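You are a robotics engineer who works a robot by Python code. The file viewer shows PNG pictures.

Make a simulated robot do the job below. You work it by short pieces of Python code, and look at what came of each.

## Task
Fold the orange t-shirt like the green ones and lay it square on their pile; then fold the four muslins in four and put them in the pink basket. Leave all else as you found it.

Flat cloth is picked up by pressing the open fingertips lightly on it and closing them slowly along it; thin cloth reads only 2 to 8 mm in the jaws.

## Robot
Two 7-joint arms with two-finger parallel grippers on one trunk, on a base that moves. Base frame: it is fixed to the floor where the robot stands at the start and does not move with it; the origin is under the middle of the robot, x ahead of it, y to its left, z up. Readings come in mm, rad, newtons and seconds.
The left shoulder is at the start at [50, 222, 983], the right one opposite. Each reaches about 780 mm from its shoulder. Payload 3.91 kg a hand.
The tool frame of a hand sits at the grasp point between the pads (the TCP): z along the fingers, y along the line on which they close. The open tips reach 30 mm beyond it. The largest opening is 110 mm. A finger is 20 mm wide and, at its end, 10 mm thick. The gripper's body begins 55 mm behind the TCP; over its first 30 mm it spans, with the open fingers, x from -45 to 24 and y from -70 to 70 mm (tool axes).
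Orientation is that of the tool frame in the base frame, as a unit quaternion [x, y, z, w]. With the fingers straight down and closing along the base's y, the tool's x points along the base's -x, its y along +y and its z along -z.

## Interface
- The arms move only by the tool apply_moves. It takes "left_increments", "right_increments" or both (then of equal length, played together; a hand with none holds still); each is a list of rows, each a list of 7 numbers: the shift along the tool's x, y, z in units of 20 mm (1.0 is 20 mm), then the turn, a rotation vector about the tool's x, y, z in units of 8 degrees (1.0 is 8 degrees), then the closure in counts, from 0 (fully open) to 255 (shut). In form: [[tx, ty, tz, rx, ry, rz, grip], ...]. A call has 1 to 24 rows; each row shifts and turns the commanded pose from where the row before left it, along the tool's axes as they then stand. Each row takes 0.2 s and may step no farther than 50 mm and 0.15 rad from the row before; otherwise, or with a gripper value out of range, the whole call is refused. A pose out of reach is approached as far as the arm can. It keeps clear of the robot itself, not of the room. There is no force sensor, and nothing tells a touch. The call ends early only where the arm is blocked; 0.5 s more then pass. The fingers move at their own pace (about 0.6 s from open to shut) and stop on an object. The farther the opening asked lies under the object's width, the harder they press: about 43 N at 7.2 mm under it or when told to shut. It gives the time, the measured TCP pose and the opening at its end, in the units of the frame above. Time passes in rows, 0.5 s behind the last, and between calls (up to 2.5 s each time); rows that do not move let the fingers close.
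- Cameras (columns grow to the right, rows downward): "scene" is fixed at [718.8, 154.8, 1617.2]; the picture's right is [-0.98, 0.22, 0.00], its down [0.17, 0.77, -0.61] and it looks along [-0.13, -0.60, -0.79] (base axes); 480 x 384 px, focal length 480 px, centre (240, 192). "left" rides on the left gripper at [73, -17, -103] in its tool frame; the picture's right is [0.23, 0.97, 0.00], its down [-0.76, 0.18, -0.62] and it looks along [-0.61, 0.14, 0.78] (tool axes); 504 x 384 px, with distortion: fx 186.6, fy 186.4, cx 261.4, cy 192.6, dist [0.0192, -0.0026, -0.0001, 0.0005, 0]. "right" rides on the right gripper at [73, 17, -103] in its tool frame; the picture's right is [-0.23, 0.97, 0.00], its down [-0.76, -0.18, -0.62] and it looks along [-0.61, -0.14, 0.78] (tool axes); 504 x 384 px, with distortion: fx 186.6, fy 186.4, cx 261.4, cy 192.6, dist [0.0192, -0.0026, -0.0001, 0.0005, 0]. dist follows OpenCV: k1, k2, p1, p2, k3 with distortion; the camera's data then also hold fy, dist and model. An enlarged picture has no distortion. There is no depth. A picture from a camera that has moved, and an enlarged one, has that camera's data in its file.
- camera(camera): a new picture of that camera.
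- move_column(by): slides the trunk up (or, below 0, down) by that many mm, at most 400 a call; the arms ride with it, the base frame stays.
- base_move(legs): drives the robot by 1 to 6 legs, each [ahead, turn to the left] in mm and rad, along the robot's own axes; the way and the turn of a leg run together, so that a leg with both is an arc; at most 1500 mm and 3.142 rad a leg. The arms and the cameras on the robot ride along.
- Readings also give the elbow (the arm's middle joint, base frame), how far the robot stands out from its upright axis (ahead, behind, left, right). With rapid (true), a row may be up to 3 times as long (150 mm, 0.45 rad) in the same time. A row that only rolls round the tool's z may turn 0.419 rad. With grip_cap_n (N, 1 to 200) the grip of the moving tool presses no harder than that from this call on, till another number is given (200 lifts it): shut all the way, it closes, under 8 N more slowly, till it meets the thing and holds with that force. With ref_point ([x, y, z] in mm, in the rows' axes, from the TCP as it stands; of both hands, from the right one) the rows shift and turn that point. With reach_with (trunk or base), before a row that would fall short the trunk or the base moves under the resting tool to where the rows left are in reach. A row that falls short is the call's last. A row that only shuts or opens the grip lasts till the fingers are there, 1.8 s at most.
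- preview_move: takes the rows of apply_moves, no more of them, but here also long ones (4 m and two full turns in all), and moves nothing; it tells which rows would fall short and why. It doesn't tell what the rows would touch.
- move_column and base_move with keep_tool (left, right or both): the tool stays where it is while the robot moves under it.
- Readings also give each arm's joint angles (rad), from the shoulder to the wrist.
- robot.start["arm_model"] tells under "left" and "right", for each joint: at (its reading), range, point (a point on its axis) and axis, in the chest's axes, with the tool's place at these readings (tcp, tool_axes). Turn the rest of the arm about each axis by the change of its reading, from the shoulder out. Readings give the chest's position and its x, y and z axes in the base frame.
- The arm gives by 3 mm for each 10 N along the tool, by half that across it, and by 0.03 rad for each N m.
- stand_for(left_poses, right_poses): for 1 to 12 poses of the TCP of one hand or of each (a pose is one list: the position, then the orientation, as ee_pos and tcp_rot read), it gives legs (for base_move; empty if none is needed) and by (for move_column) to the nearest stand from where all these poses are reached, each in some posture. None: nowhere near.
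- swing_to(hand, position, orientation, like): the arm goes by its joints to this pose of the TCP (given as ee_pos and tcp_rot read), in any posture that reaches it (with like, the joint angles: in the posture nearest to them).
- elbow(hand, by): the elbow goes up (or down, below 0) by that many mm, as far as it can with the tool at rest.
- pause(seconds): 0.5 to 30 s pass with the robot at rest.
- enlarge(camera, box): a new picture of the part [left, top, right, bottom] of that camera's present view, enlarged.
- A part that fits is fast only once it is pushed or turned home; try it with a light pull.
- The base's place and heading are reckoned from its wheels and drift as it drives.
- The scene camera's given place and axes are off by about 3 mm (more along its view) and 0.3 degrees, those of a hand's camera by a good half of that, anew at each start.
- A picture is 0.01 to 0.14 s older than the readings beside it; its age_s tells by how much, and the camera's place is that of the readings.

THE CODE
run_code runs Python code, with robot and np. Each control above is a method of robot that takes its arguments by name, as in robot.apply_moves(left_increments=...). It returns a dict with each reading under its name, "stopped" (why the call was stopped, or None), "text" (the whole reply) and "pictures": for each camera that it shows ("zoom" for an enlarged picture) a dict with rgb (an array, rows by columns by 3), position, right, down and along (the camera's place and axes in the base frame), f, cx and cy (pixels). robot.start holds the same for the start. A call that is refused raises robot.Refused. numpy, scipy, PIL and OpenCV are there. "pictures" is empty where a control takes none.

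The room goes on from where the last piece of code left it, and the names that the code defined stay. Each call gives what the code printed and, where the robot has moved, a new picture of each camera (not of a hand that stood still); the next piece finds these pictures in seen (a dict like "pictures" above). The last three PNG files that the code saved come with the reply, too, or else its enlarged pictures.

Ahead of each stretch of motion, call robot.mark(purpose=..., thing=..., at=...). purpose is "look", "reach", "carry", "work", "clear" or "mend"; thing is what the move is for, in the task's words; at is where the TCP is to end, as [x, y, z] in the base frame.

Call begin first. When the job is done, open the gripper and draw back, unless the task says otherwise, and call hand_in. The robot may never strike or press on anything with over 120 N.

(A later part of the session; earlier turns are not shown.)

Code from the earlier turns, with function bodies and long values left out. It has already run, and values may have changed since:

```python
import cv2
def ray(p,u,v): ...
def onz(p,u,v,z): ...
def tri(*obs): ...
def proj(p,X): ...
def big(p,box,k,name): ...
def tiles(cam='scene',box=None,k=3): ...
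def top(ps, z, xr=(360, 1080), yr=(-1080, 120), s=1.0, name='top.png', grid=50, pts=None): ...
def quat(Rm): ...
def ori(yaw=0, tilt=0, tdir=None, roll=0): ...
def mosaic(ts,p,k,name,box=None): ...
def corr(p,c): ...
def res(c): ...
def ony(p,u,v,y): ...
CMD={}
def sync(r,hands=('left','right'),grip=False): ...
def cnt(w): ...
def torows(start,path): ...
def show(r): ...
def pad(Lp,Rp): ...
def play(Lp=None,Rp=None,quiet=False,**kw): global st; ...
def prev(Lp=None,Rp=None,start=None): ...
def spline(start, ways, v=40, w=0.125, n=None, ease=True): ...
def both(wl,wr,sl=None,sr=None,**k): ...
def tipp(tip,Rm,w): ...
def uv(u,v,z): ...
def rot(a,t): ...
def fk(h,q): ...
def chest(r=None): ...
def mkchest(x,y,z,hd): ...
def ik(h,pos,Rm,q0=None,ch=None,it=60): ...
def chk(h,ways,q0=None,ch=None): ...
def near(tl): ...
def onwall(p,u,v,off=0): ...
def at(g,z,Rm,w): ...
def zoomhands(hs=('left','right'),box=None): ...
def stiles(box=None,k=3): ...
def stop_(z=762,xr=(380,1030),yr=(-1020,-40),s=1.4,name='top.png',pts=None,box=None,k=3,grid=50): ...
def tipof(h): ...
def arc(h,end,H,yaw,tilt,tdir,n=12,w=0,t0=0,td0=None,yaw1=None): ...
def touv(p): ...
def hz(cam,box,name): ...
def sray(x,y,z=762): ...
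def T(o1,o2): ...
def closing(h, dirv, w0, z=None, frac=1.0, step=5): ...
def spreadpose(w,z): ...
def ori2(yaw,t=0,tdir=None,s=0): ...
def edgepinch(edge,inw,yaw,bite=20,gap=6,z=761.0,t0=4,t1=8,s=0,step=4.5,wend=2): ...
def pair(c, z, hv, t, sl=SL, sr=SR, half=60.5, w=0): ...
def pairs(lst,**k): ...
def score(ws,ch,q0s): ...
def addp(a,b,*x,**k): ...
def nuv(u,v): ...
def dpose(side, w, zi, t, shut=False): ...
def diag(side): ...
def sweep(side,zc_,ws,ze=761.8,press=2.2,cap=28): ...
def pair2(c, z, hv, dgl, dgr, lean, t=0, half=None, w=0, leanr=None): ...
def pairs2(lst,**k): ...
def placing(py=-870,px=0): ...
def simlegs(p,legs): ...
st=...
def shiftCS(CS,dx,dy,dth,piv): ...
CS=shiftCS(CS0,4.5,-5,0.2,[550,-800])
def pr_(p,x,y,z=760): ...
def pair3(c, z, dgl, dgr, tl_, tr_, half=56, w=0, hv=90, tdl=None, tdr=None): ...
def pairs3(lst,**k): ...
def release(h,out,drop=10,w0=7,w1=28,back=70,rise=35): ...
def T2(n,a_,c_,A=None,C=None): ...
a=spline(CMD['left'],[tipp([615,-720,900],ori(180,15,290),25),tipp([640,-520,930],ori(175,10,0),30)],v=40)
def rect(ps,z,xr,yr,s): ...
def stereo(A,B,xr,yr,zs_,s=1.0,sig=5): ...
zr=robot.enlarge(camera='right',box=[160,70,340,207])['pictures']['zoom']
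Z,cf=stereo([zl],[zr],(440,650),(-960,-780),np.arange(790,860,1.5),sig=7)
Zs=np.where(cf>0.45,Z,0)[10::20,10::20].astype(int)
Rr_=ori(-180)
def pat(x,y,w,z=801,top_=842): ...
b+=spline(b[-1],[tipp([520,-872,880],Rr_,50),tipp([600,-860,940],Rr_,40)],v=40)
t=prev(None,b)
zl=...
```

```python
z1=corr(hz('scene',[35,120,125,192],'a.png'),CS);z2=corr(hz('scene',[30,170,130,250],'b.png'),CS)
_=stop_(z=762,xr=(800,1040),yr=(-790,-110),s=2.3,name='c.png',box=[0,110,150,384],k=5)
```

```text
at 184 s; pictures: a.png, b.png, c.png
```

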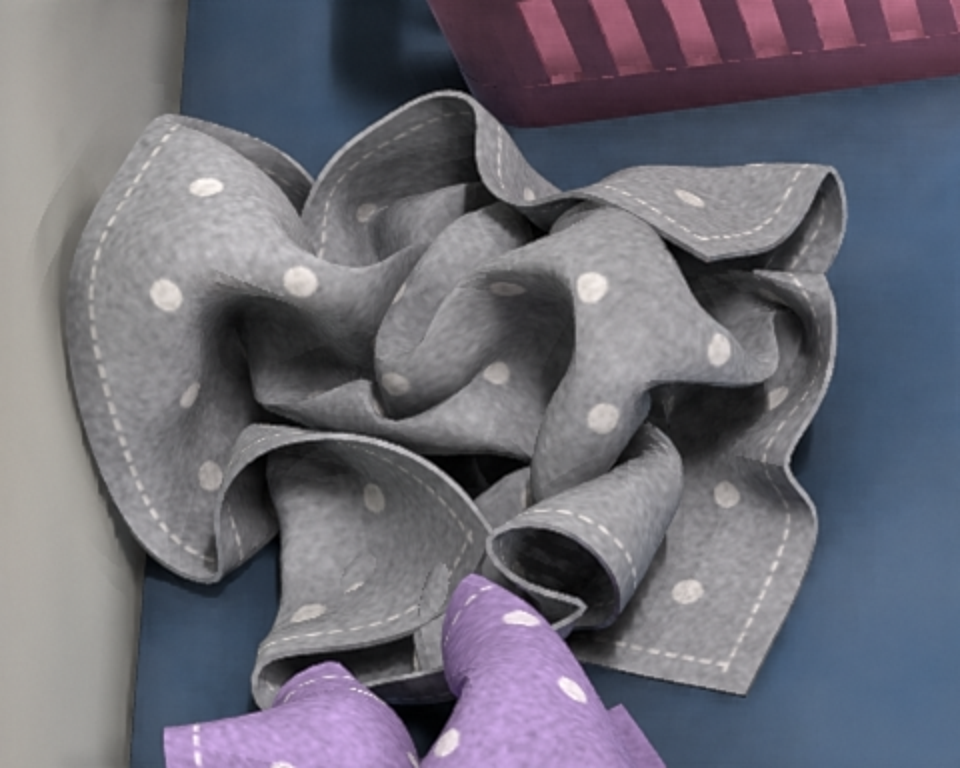

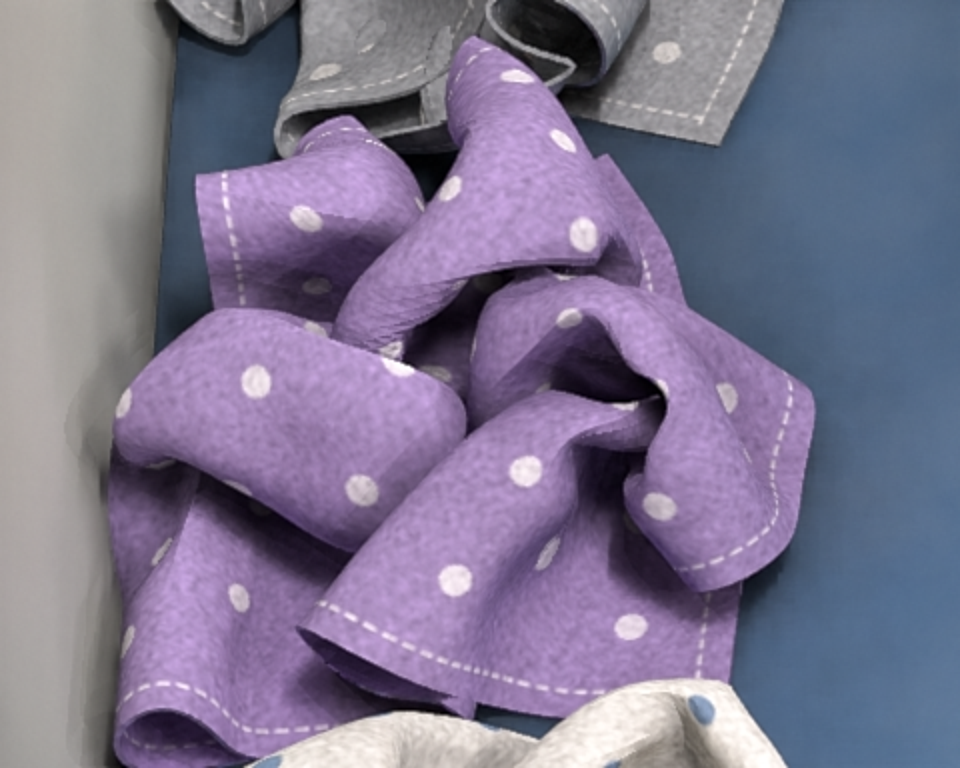

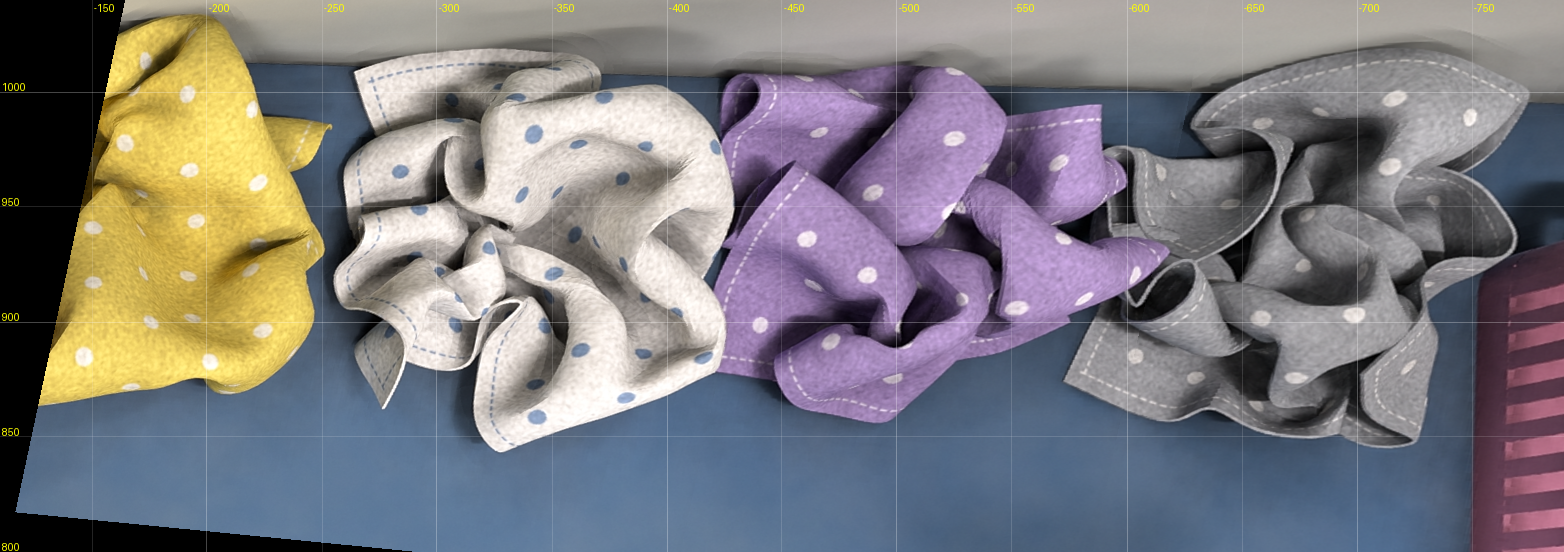

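```python
import inspect
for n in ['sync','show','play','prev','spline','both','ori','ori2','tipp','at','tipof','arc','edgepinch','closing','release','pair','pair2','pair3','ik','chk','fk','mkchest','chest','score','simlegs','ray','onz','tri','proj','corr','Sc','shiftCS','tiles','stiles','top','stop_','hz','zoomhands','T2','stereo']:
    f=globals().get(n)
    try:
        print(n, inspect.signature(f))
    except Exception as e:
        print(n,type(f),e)
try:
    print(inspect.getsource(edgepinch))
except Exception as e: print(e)
print(st['text'])
print(CS)
p=robot.camera(camera='scene')
from PIL import Image
Image.fromarray(p['pictures']['scene']['rgb']).resize((960,768),Image.LANCZOS).save('s.png')
```

```text
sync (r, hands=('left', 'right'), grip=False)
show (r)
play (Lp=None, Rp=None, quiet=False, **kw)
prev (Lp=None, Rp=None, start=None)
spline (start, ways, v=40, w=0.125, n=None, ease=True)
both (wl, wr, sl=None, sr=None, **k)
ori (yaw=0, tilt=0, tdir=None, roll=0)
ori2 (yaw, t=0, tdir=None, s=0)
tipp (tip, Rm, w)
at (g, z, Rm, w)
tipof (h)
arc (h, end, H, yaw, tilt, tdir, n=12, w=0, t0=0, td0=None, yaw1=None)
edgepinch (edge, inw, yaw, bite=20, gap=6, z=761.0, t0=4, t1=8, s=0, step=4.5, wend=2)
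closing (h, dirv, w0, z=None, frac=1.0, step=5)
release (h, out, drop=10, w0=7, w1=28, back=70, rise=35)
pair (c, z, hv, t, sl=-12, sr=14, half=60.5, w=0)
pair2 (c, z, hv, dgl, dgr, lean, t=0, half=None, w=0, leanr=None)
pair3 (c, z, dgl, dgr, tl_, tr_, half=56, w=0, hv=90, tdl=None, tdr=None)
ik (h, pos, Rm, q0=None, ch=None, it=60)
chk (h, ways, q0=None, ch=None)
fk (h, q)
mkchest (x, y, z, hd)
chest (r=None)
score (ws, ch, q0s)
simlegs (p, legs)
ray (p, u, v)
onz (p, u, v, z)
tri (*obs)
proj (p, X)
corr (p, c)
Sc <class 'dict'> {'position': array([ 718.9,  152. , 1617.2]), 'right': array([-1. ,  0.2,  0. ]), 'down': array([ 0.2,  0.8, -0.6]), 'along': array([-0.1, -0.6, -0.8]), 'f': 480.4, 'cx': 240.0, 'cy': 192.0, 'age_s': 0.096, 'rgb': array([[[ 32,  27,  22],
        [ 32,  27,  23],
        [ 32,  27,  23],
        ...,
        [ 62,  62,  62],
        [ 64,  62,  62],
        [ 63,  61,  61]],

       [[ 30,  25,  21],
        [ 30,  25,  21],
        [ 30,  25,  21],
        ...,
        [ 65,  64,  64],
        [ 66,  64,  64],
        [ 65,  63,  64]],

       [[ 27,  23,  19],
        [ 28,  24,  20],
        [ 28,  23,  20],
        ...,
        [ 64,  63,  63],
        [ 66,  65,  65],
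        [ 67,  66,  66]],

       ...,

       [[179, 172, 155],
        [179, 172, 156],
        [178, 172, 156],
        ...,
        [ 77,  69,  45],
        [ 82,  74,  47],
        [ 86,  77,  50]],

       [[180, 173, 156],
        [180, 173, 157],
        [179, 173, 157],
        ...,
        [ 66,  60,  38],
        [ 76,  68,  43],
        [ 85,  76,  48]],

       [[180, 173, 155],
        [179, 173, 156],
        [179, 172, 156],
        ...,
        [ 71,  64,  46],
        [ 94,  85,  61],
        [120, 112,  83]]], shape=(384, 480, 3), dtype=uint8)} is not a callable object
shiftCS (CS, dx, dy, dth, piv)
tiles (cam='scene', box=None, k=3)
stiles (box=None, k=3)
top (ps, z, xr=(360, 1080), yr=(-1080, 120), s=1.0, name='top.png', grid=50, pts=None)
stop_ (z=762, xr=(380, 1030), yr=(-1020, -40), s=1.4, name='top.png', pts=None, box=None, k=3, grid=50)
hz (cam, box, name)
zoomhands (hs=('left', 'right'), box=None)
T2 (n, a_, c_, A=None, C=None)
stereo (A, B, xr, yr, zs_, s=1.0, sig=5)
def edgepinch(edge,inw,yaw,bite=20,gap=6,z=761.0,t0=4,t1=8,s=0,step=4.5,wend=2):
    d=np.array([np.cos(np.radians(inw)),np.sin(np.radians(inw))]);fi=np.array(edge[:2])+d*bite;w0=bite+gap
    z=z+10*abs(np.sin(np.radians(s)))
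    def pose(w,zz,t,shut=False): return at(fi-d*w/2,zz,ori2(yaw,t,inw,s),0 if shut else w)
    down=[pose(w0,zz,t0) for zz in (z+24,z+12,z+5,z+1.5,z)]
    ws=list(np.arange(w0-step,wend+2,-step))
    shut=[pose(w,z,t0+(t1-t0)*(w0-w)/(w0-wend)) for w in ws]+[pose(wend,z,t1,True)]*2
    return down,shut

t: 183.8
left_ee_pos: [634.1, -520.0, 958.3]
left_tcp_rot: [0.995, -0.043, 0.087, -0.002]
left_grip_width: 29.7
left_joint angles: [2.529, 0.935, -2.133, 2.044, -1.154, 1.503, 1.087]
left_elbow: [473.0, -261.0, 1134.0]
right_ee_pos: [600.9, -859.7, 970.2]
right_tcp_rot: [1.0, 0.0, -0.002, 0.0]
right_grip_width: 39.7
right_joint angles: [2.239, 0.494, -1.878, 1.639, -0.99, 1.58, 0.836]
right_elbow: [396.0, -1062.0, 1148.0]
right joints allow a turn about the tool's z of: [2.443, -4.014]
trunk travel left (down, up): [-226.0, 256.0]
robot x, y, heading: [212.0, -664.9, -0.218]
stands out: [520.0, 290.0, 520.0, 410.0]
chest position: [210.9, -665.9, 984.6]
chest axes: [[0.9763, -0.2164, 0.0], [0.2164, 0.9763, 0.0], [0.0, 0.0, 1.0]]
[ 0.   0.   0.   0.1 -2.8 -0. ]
at 184 s; pictures: s.png
```

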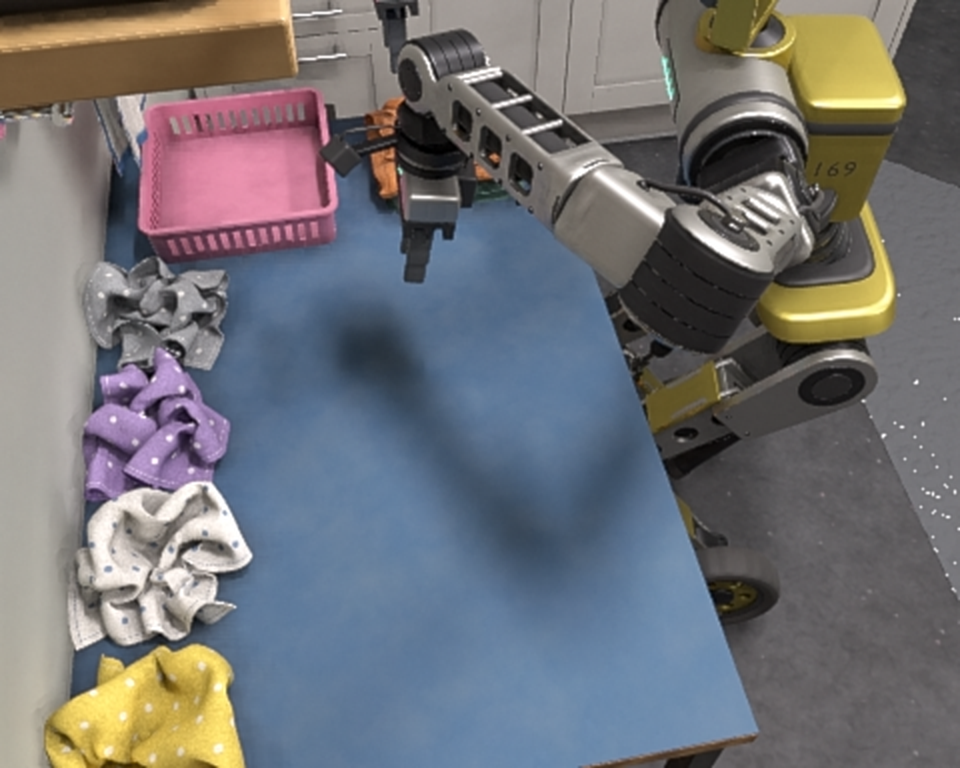

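```python
a=hz('scene',[20,115,140,211],'a.png'); b=hz('scene',[20,190,140,286],'b.png')
stop_(z=762,xr=(780,1040),yr=(-800,-80),s=2.0,name='top.png',box=[0,110,160,384],k=3)
```

```text
at 184 s; pictures: a.png, b.png, top.png
```

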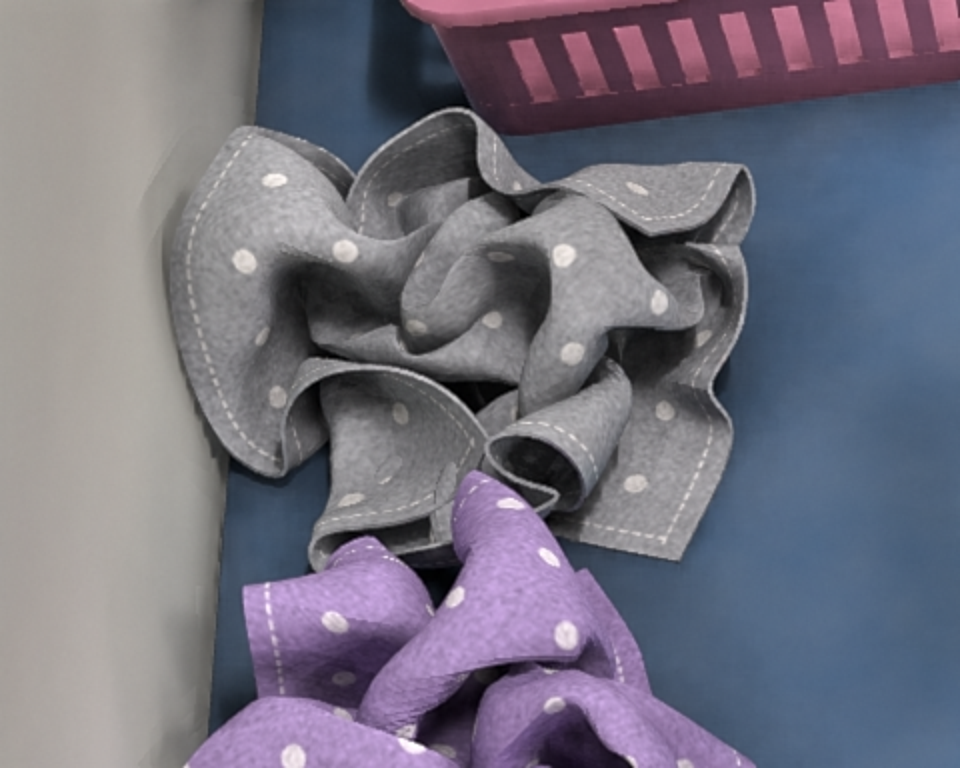

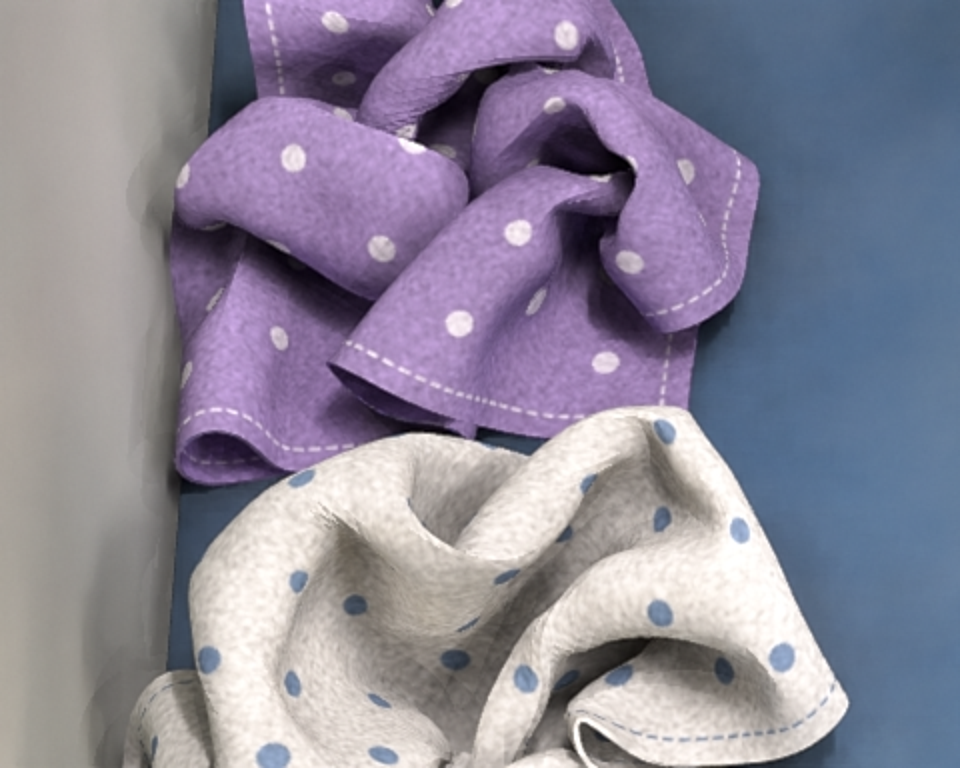

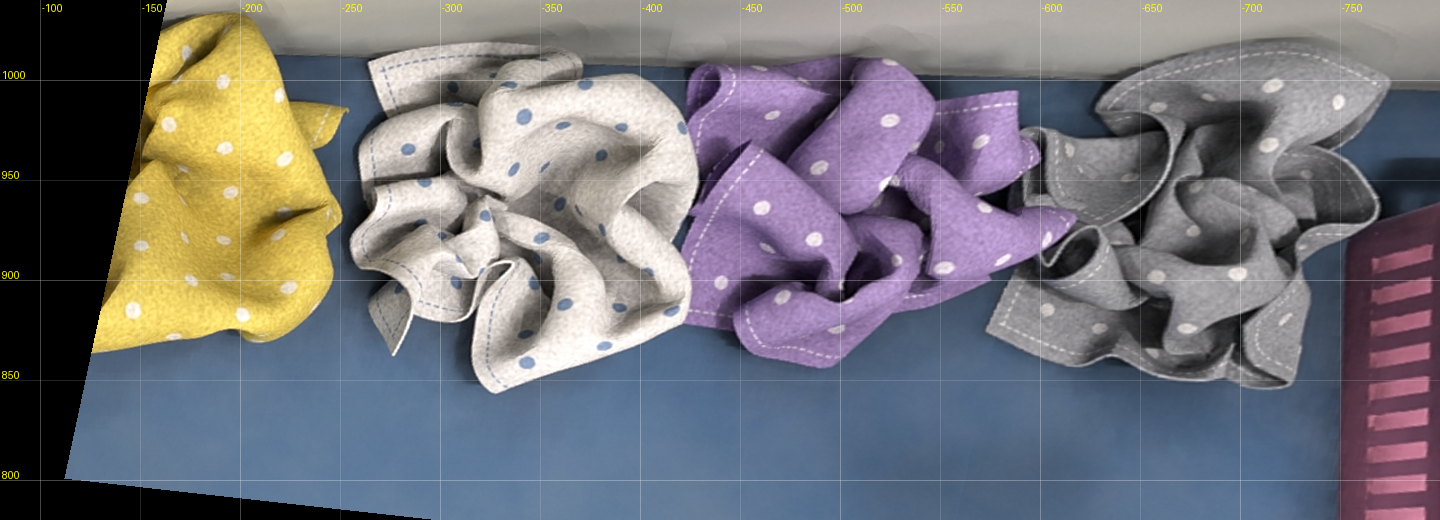

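```python
for h in ('left','right'):
    p=robot.camera(camera=h)['pictures'][h]
    Image.fromarray(p['rgb']).resize((1008,768),Image.LANCZOS).save(h+'.png')
```

```text
at 184 s; pictures: left.png, right.png
```

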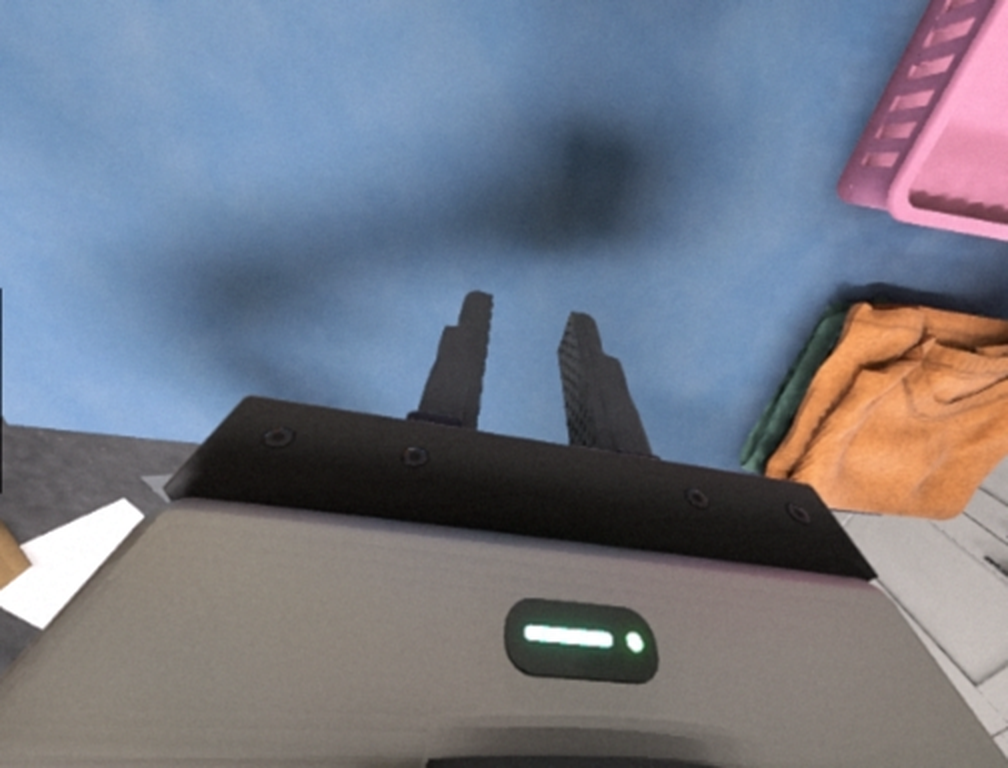

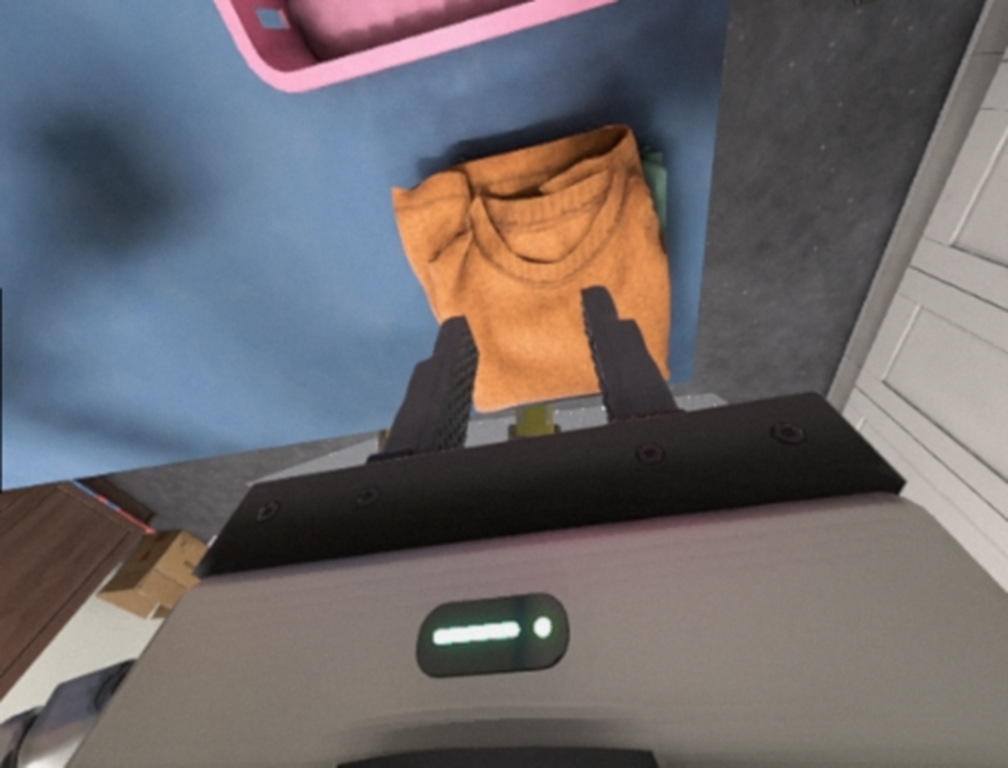

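```python
za=hz('scene',[62,118,122,166],'a.png'); zb=hz('scene',[62,150,122,198],'b.png'); zc=hz('scene',[30,135,100,191],'c.png')
```

```text
at 184 s; pictures: a.png, b.png, c.png
```

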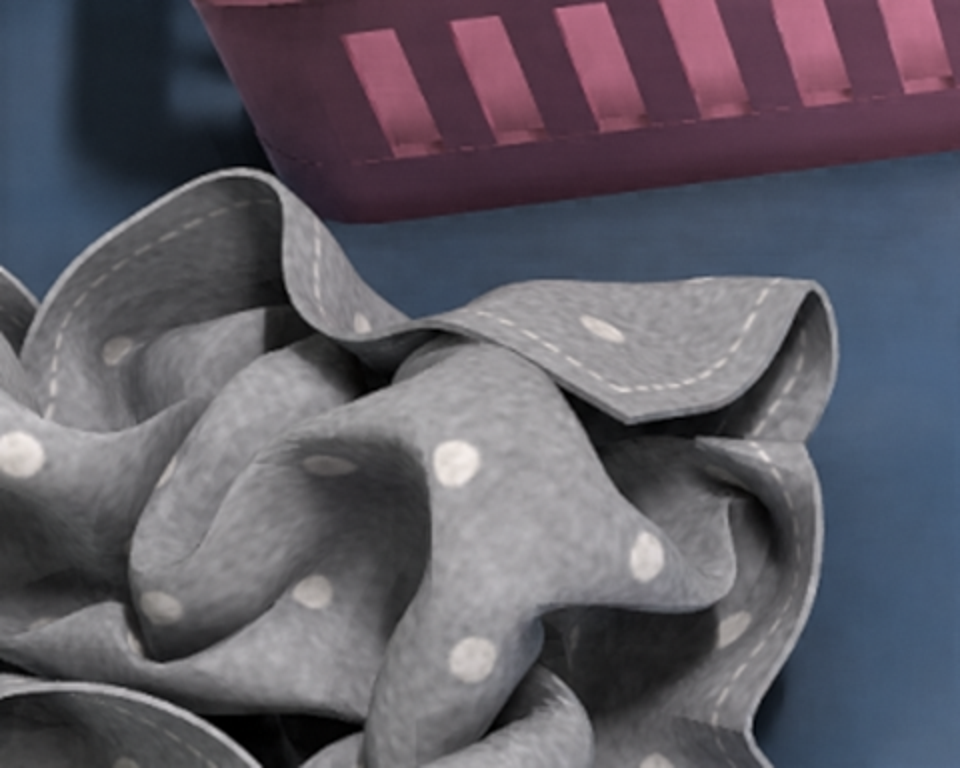

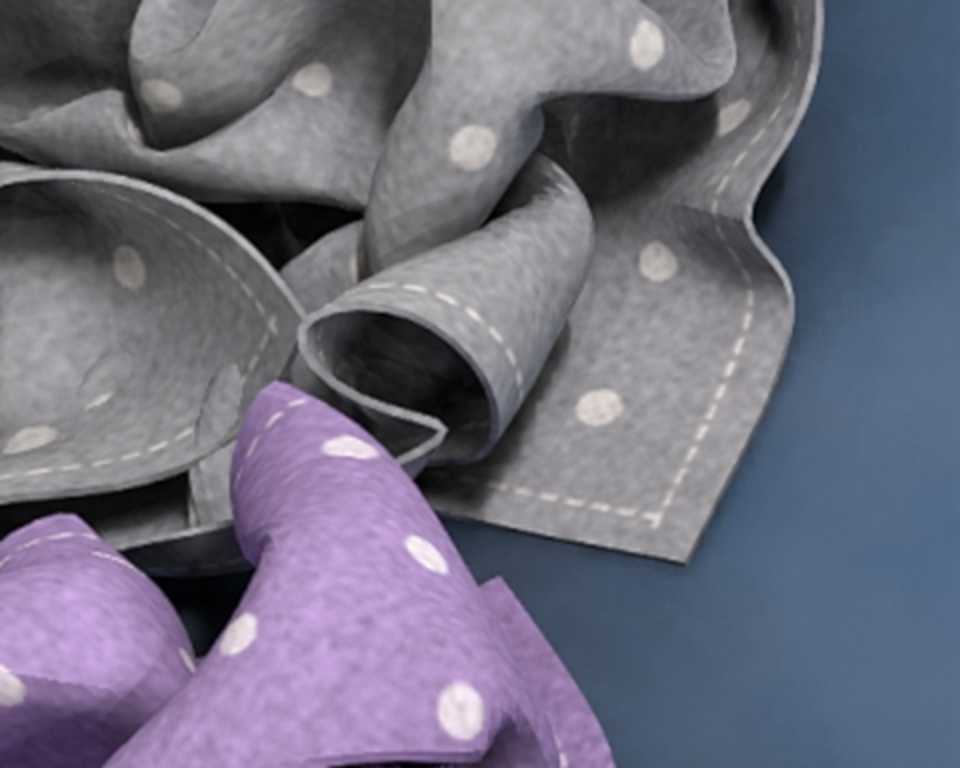

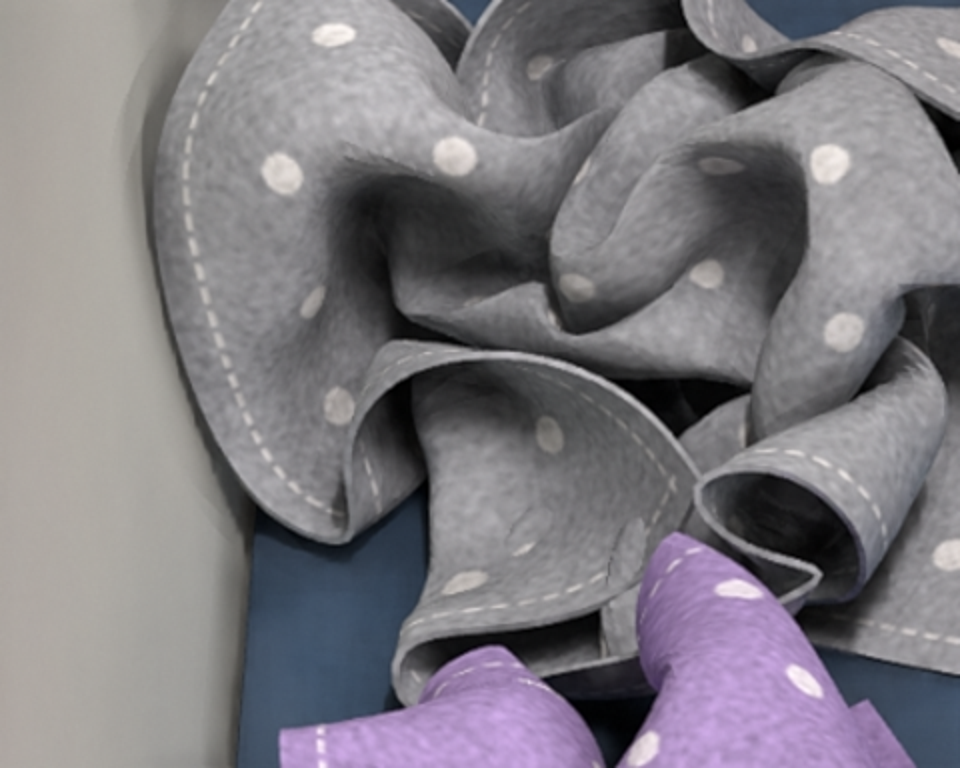

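```python
Zb=corr(zb,CS);Za=corr(za,CS)
A=onz(Zb,688/2,562/2,761);A1=onz(Zb,760/2,400/2,761);A2=onz(Zb,450/2,514/2,761);print(A,A1,A2,[np.degrees(np.arctan2(*(q-A)[1::-1])) for q in (A1,A2)])
for z in (790,805,820): print(onz(Za,628/2,420/2,z))
def P(x,y,z,Rm,w=0): return tipp([x,y,z],Rm,w)
keys=[
 (P(879,-588,761,ori2(200,4,-70,8)),P(700,-720,900,ori(-200,10,30))),
 (P(620,-400,800,ori(225,20,-45)),P(760,-640,761,ori2(-225,4,45,8))),
 (P(650,-415,1075,ori(225,40,-30)),P(650,-685,1075,ori(-225,40,30))),
 (P(815,-415,915,ori(225,30,-30)),P(815,-685,915,ori(-225,40,30))),
 (P(665,-415,768,ori(225,30,-45)),P(665,-685,768,ori(-225,30,45))),
 (P(780,-690,761,ori2(180,4,90,-5)),P(670,-690,761,ori2(-180,4,90,22))),
 (P(780,-720,1000,ori2(210,15,-40,-10)),P(690,-790,1000,ori2(-150,15,30,15))),
 (P(770,-820,1080,ori2(270,40,0,-12)),P(770,-930,1080,ori2(-90,40,0,14))),
 (P(905,-820,915,ori2(270,42,0,-12)),P(905,-930,915,ori2(-90,42,0,14))),
 (P(770,-820,768,ori2(270,20,0,-12)),P(770,-930,768,ori2(-90,20,0,14))),
]
q0s=[st['left_joint angles'],st['right_joint angles']]
for dz in (0,60,120,180):
    print(dz,score(keys,mkchest(211,-666,984+dz,-12.5),q0s).replace(' | ','\n    '))
```

```text
[ 874.2 -573.   761. ] [ 862.8 -601.   761. ] [ 907.  -588.9  761. ] [np.float64(-112.21153175687877), np.float64(-25.893542088044917)]
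[ 872.3 -674.2  790. ]
[ 869.5 -659.2  805. ]
[ 866.7 -644.2  820. ]
0 l 0/q3:0.57 0/q4:0.24 0/q6:0.29 0/q6:0.69 0/q4:0.33 0/q6:0.42 0/q6:0.33 0/q7:0.24 0/q2:0.38 0/q7:0.08
    r 0/q2:0.46 42/q2:0.01 0/q6:0.69 0/q2:0.49 0/q2:0.71 0/q2:0.51 0/q6:0.67 0/q6:0.67 0/q4:0.65 0/q6:0.89
60 l 0/q3:0.57 0/q4:0.25 0/q4:0.38 0/q6:0.84 0/q4:0.38 0/q6:0.50 0/q6:0.43 0/q7:0.09 0/q7:0.31 0/q7:0.08
    r 0/q2:0.48 57/q2:0.01 0/q4:0.73 0/q2:0.51 0/q2:0.70 0/q2:0.49 0/q6:0.78 0/q6:0.79 0/q2:0.72 0/q3:0.94
120 l 0/q3:0.58 0/q4:0.30 0/q4:0.25 0/q4:0.85 0/q4:0.46 0/q2:0.51 0/q6:0.52 0/q7:0.01 0/q7:0.28 0/q7:0.14
    r 0/q2:0.47 70/q2:0.01 0/q4:0.61 0/q2:0.51 0/q2:0.69 0/q2:0.47 0/q4:0.72 0/q6:0.93 0/q2:0.72 0/q3:0.89
180 l 0/q4:0.37 0/q4:0.40 0/q4:0.15 0/q3:0.84 0/q4:0.59 0/q2:0.39 0/q6:0.60 0/q7:0.01 0/q7:0.30 0/q7:0.22
    r 0/q2:0.46 161/q4:0.01 221/q7:0.01 249/q7:0.01 163/q7:0.01 148/q3:0.01 100/q3:0.01 213/q3:0.01 223/q3:0.01 247/q3:0.01
at 184 s; pictures: none, as the robot has not moved
```

```python
dn,sh=edgepinch(A,-72,198,bite=24,gap=5,z=759.6,t0=4,t1=8,s=6)
hov=(dn[0][0]+np.array([-8,2,42]),dn[0][1],dn[0][2])
Lp=spline(CMD['left'],[tipp([800,-560,885],ori2(190,6,-30,4),30),hov],v=42)
print(len(Lp),prev(Lp))
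robot.mark(purpose='reach',thing='grey muslin',at=[float(v) for v in dn[-1][0]])
play(Lp)
za=hz('left',[170,70,350,207],'a.png'); zc=corr(hz('scene',[62,140,142,204],'b.png'),CS)
```

```text
8 every row is in reach
left [ 864.7 -579.3  854.9] err [-0.9 -0.3 -1.5] ang 0.3 w 29.7 q [1.89, 0.38, -2.12, 0.86, -1.1, 1.35, 0.91] elb [593.0, -427.0, 1064.0]
right [ 600.8 -859.5  970.1] err [0.8 0.5 0.1] ang 0.1 w 39.7 q [2.24, 0.49, -1.88, 1.64, -0.99, 1.58, 0.84] elb [396.0, -1062.0, 1148.0]
t 185.8 chest [210.9, -665.9, 984.5] stopped None
at 186 s; pictures: scene, left, a.png, b.png
```

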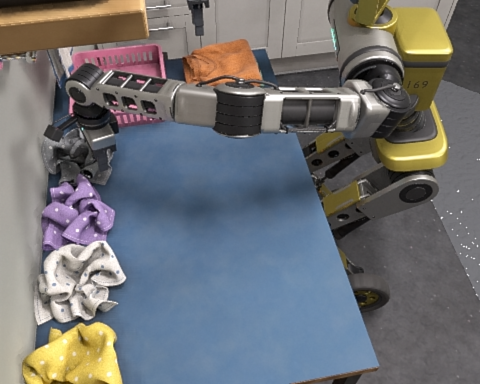

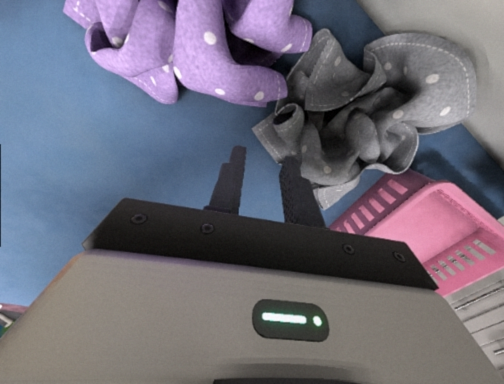

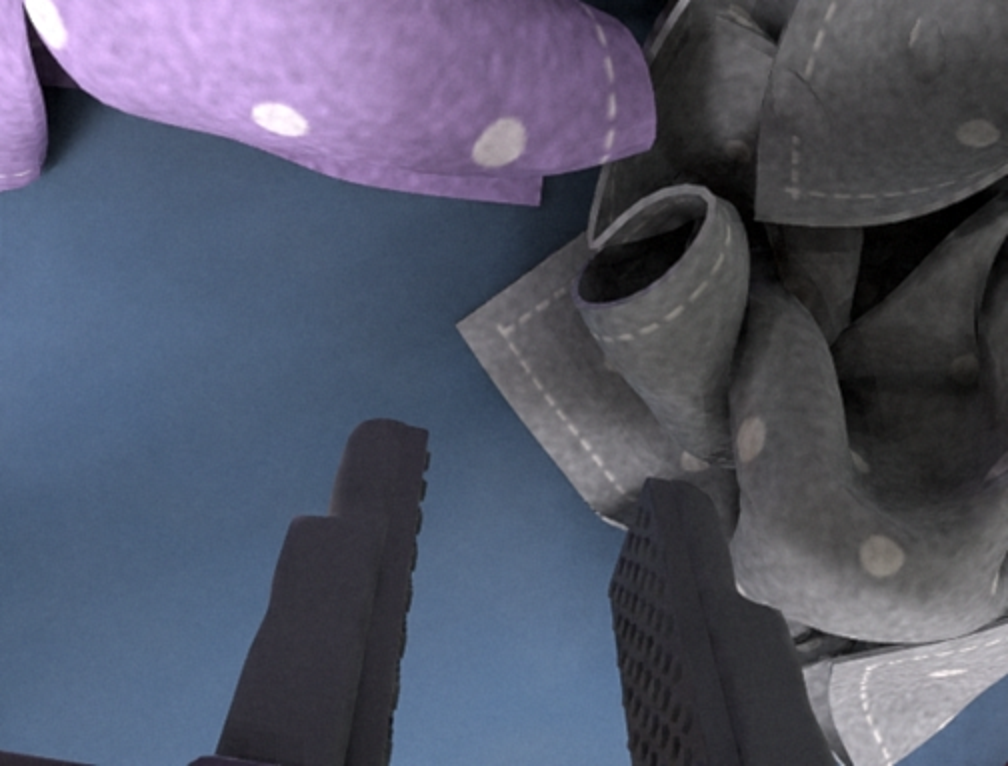

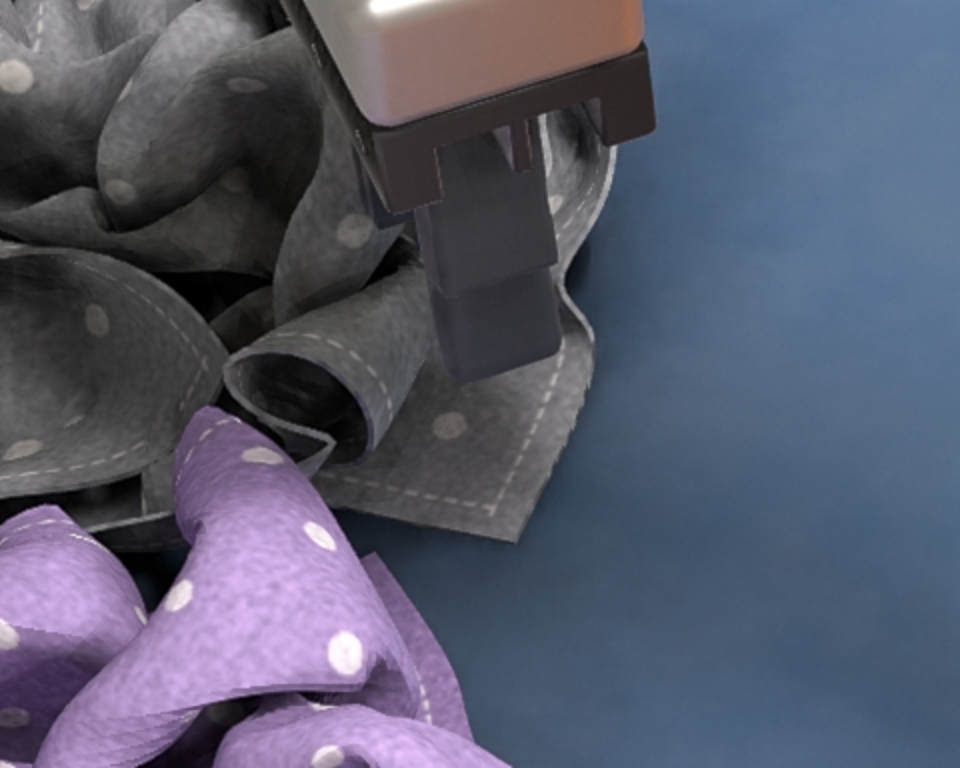

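```python
A_=T2('A',(456,326),(517,543),za,zc); print(onz(za,456/2,326/2,761),onz(zc,517/2,543/2,761))
T2('roll',(600,306),(378,420),za,zc);T2('dot',(692,462),(449,427),za,zc);T2('dot2',(751,438),(352,231),za,zc);T2('pdot',(499,142),(318,536),za,zc);T2('pcorner',(540,205),(374,553),za,zc)
print(onz(za,600/2,306/2,780),onz(za,650/2,420/2,780))
```

```text
A [ 873.6 -571.6  762.4] [0.3, 0.3]
[ 873. -572.  761.] [ 874.1 -572.6  761. ]
roll [ 893.3 -586.5  786.3] [0.4, 0.4]
dot [ 880.3 -622.   753.7] [11.6, 11.6]
dot2 [ 891.5 -610.8  811.9] [0.1, 0.1]
pdot [ 905.1 -559.9  786.9] [0.2, 0.2]
pcorner [ 899.6 -574.   763.5] [0.5, 0.5]
[ 892.1 -588.5  780. ] [ 879.9 -607.8  780. ]
at 186 s; pictures: none, as the robot has not moved
```

```python
dn,sh=edgepinch([872.5,-572],-86,184,bite=22,gap=6,z=759.4,t0=3,t1=7,s=2)
Lp=spline(CMD['left'],[dn[0]],v=25,ease=False)+dn[1:]+sh
t=prev(Lp);print(len(Lp),t)
if 'short' not in t:
    robot.mark(purpose='reach',thing='grey muslin',at=[float(v) for v in sh[-1][0]])
    play(Lp)
    za=hz('left',[190,100,340,214],'a.png'); zc=corr(hz('scene',[62,140,142,204],'b.png'),CS)
```

```text
14 every row is in reach
left [ 872.5 -587.2  791.6] err [-0.2  2.2  2.1] ang 0.3 w 1.2 q [1.71, 0.32, -2.04, 0.66, -1.07, 1.33, 0.55] elb [604.0, -447.0, 1015.0]
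right [ 600.3 -859.4  970.3] err [0.3 0.6 0.3] ang 0.1 w 39.7 q [2.24, 0.5, -1.88, 1.64, -0.99, 1.58, 0.84] elb [396.0, -1062.0, 1148.0]
t 188.6 chest [210.4, -665.8, 984.5] stopped None
at 189 s; pictures: scene, left, a.png, b.png
```

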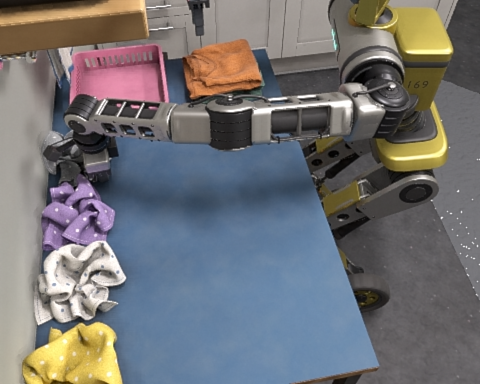

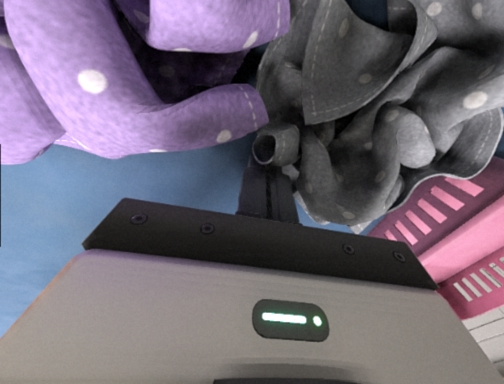

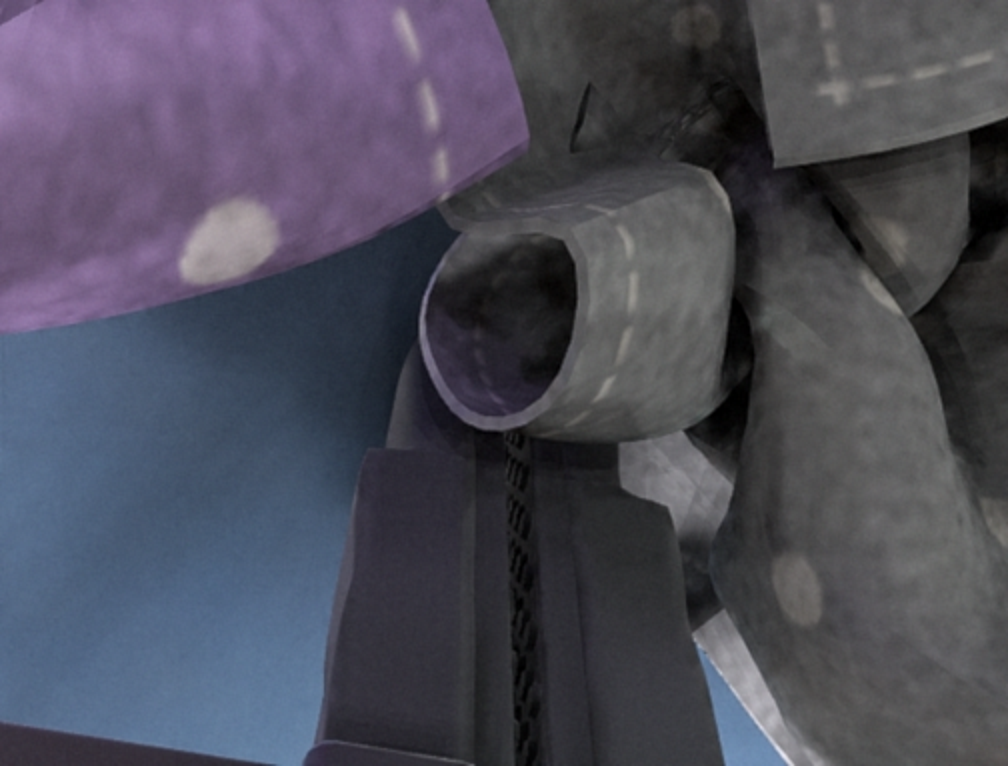

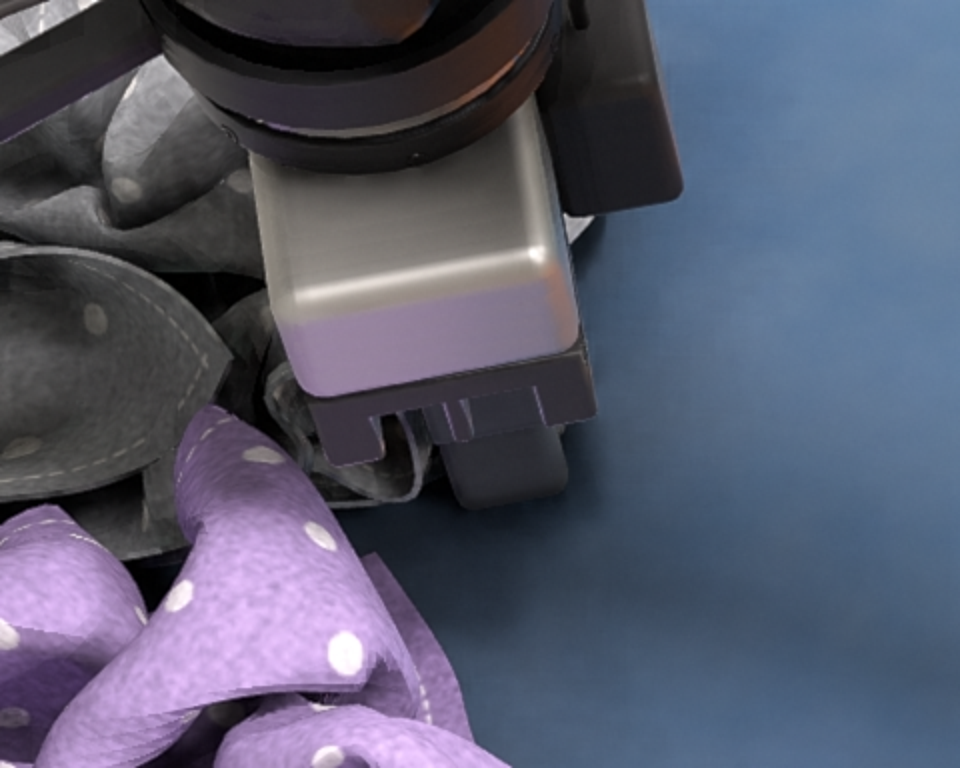

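```python
ways=[P(850,-590,785,ori2(186,7,-80,2)),P(780,-560,830,ori(198,12,-50)),P(690,-480,835,ori(210,18,-45)),P(620,-405,805,ori(220,22,-45))]
Lp=spline(CMD['left'],ways,v=32)
t=prev(Lp);print(len(Lp),t)
if 'short' not in t:
    robot.mark(purpose='work',thing='grey muslin',at=[float(v) for v in Lp[-1][0]])
    play(Lp)
    zc=corr(hz('scene',[30,100,230,260],'b.png'),CS)
```

```text
13 every row is in reach
left [ 611.5 -397.6  831.3] err [-0.6 -0.5 -1.5] ang 0.5 w 1.2 q [2.25, 1.78, -2.08, 2.29, -1.55, 1.39, 1.46] elb [343.0, -166.0, 948.0]
right [ 600.8 -859.7  970. ] err [0.8 0.3 0. ] ang 0.2 w 39.7 q [2.24, 0.5, -1.88, 1.64, -0.99, 1.58, 0.84] elb [396.0, -1062.0, 1147.0]
t 191.6 chest [210.9, -666.0, 984.3] stopped None
at 192 s; pictures: scene, left, b.png
```

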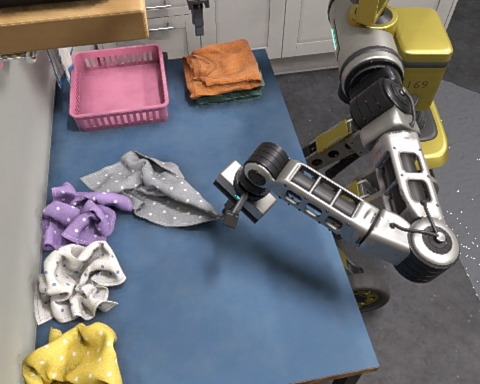

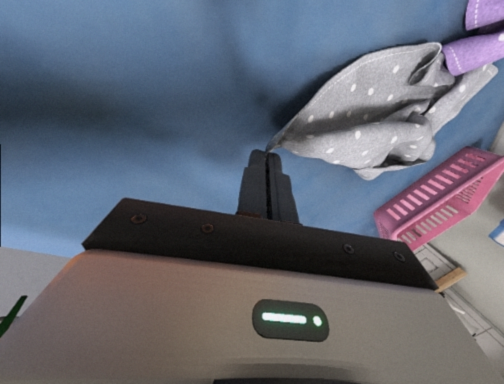

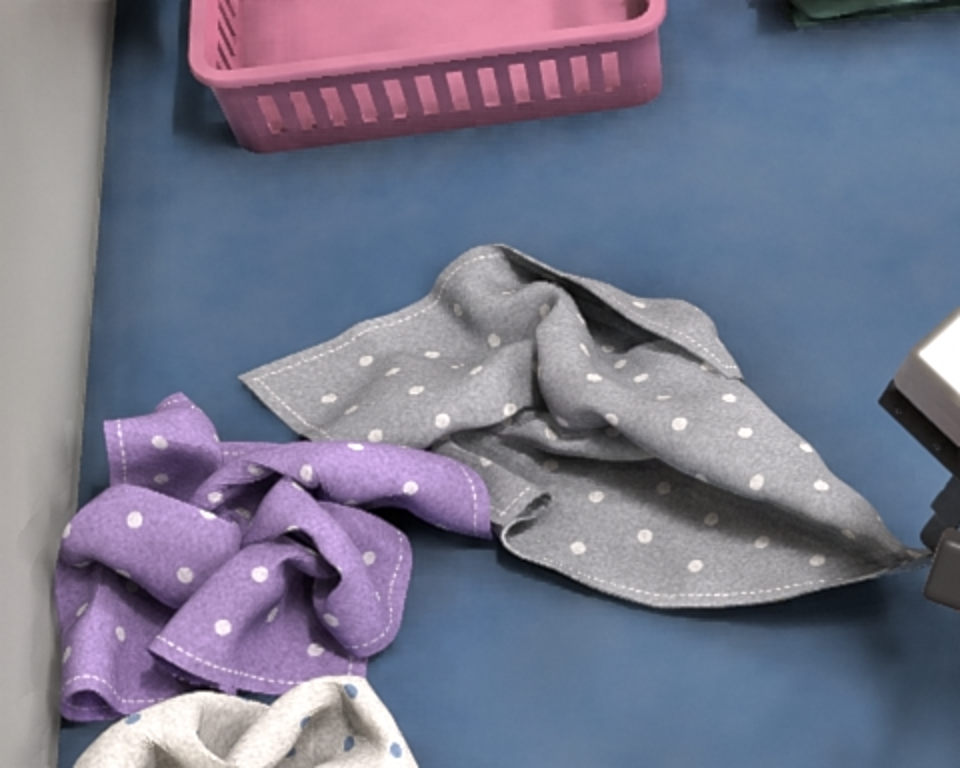

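```python
zc=corr(hz('scene',[115,138,205,210],'b.png'),CS); za=hz('left',[325,100,455,199],'a.png')
pr=robot.camera(camera='right')['pictures']['right'];Image.fromarray(pr['rgb']).resize((1008,768),Image.LANCZOS).save('c.png')
```

```text
at 192 s; pictures: b.png, a.png, c.png
```

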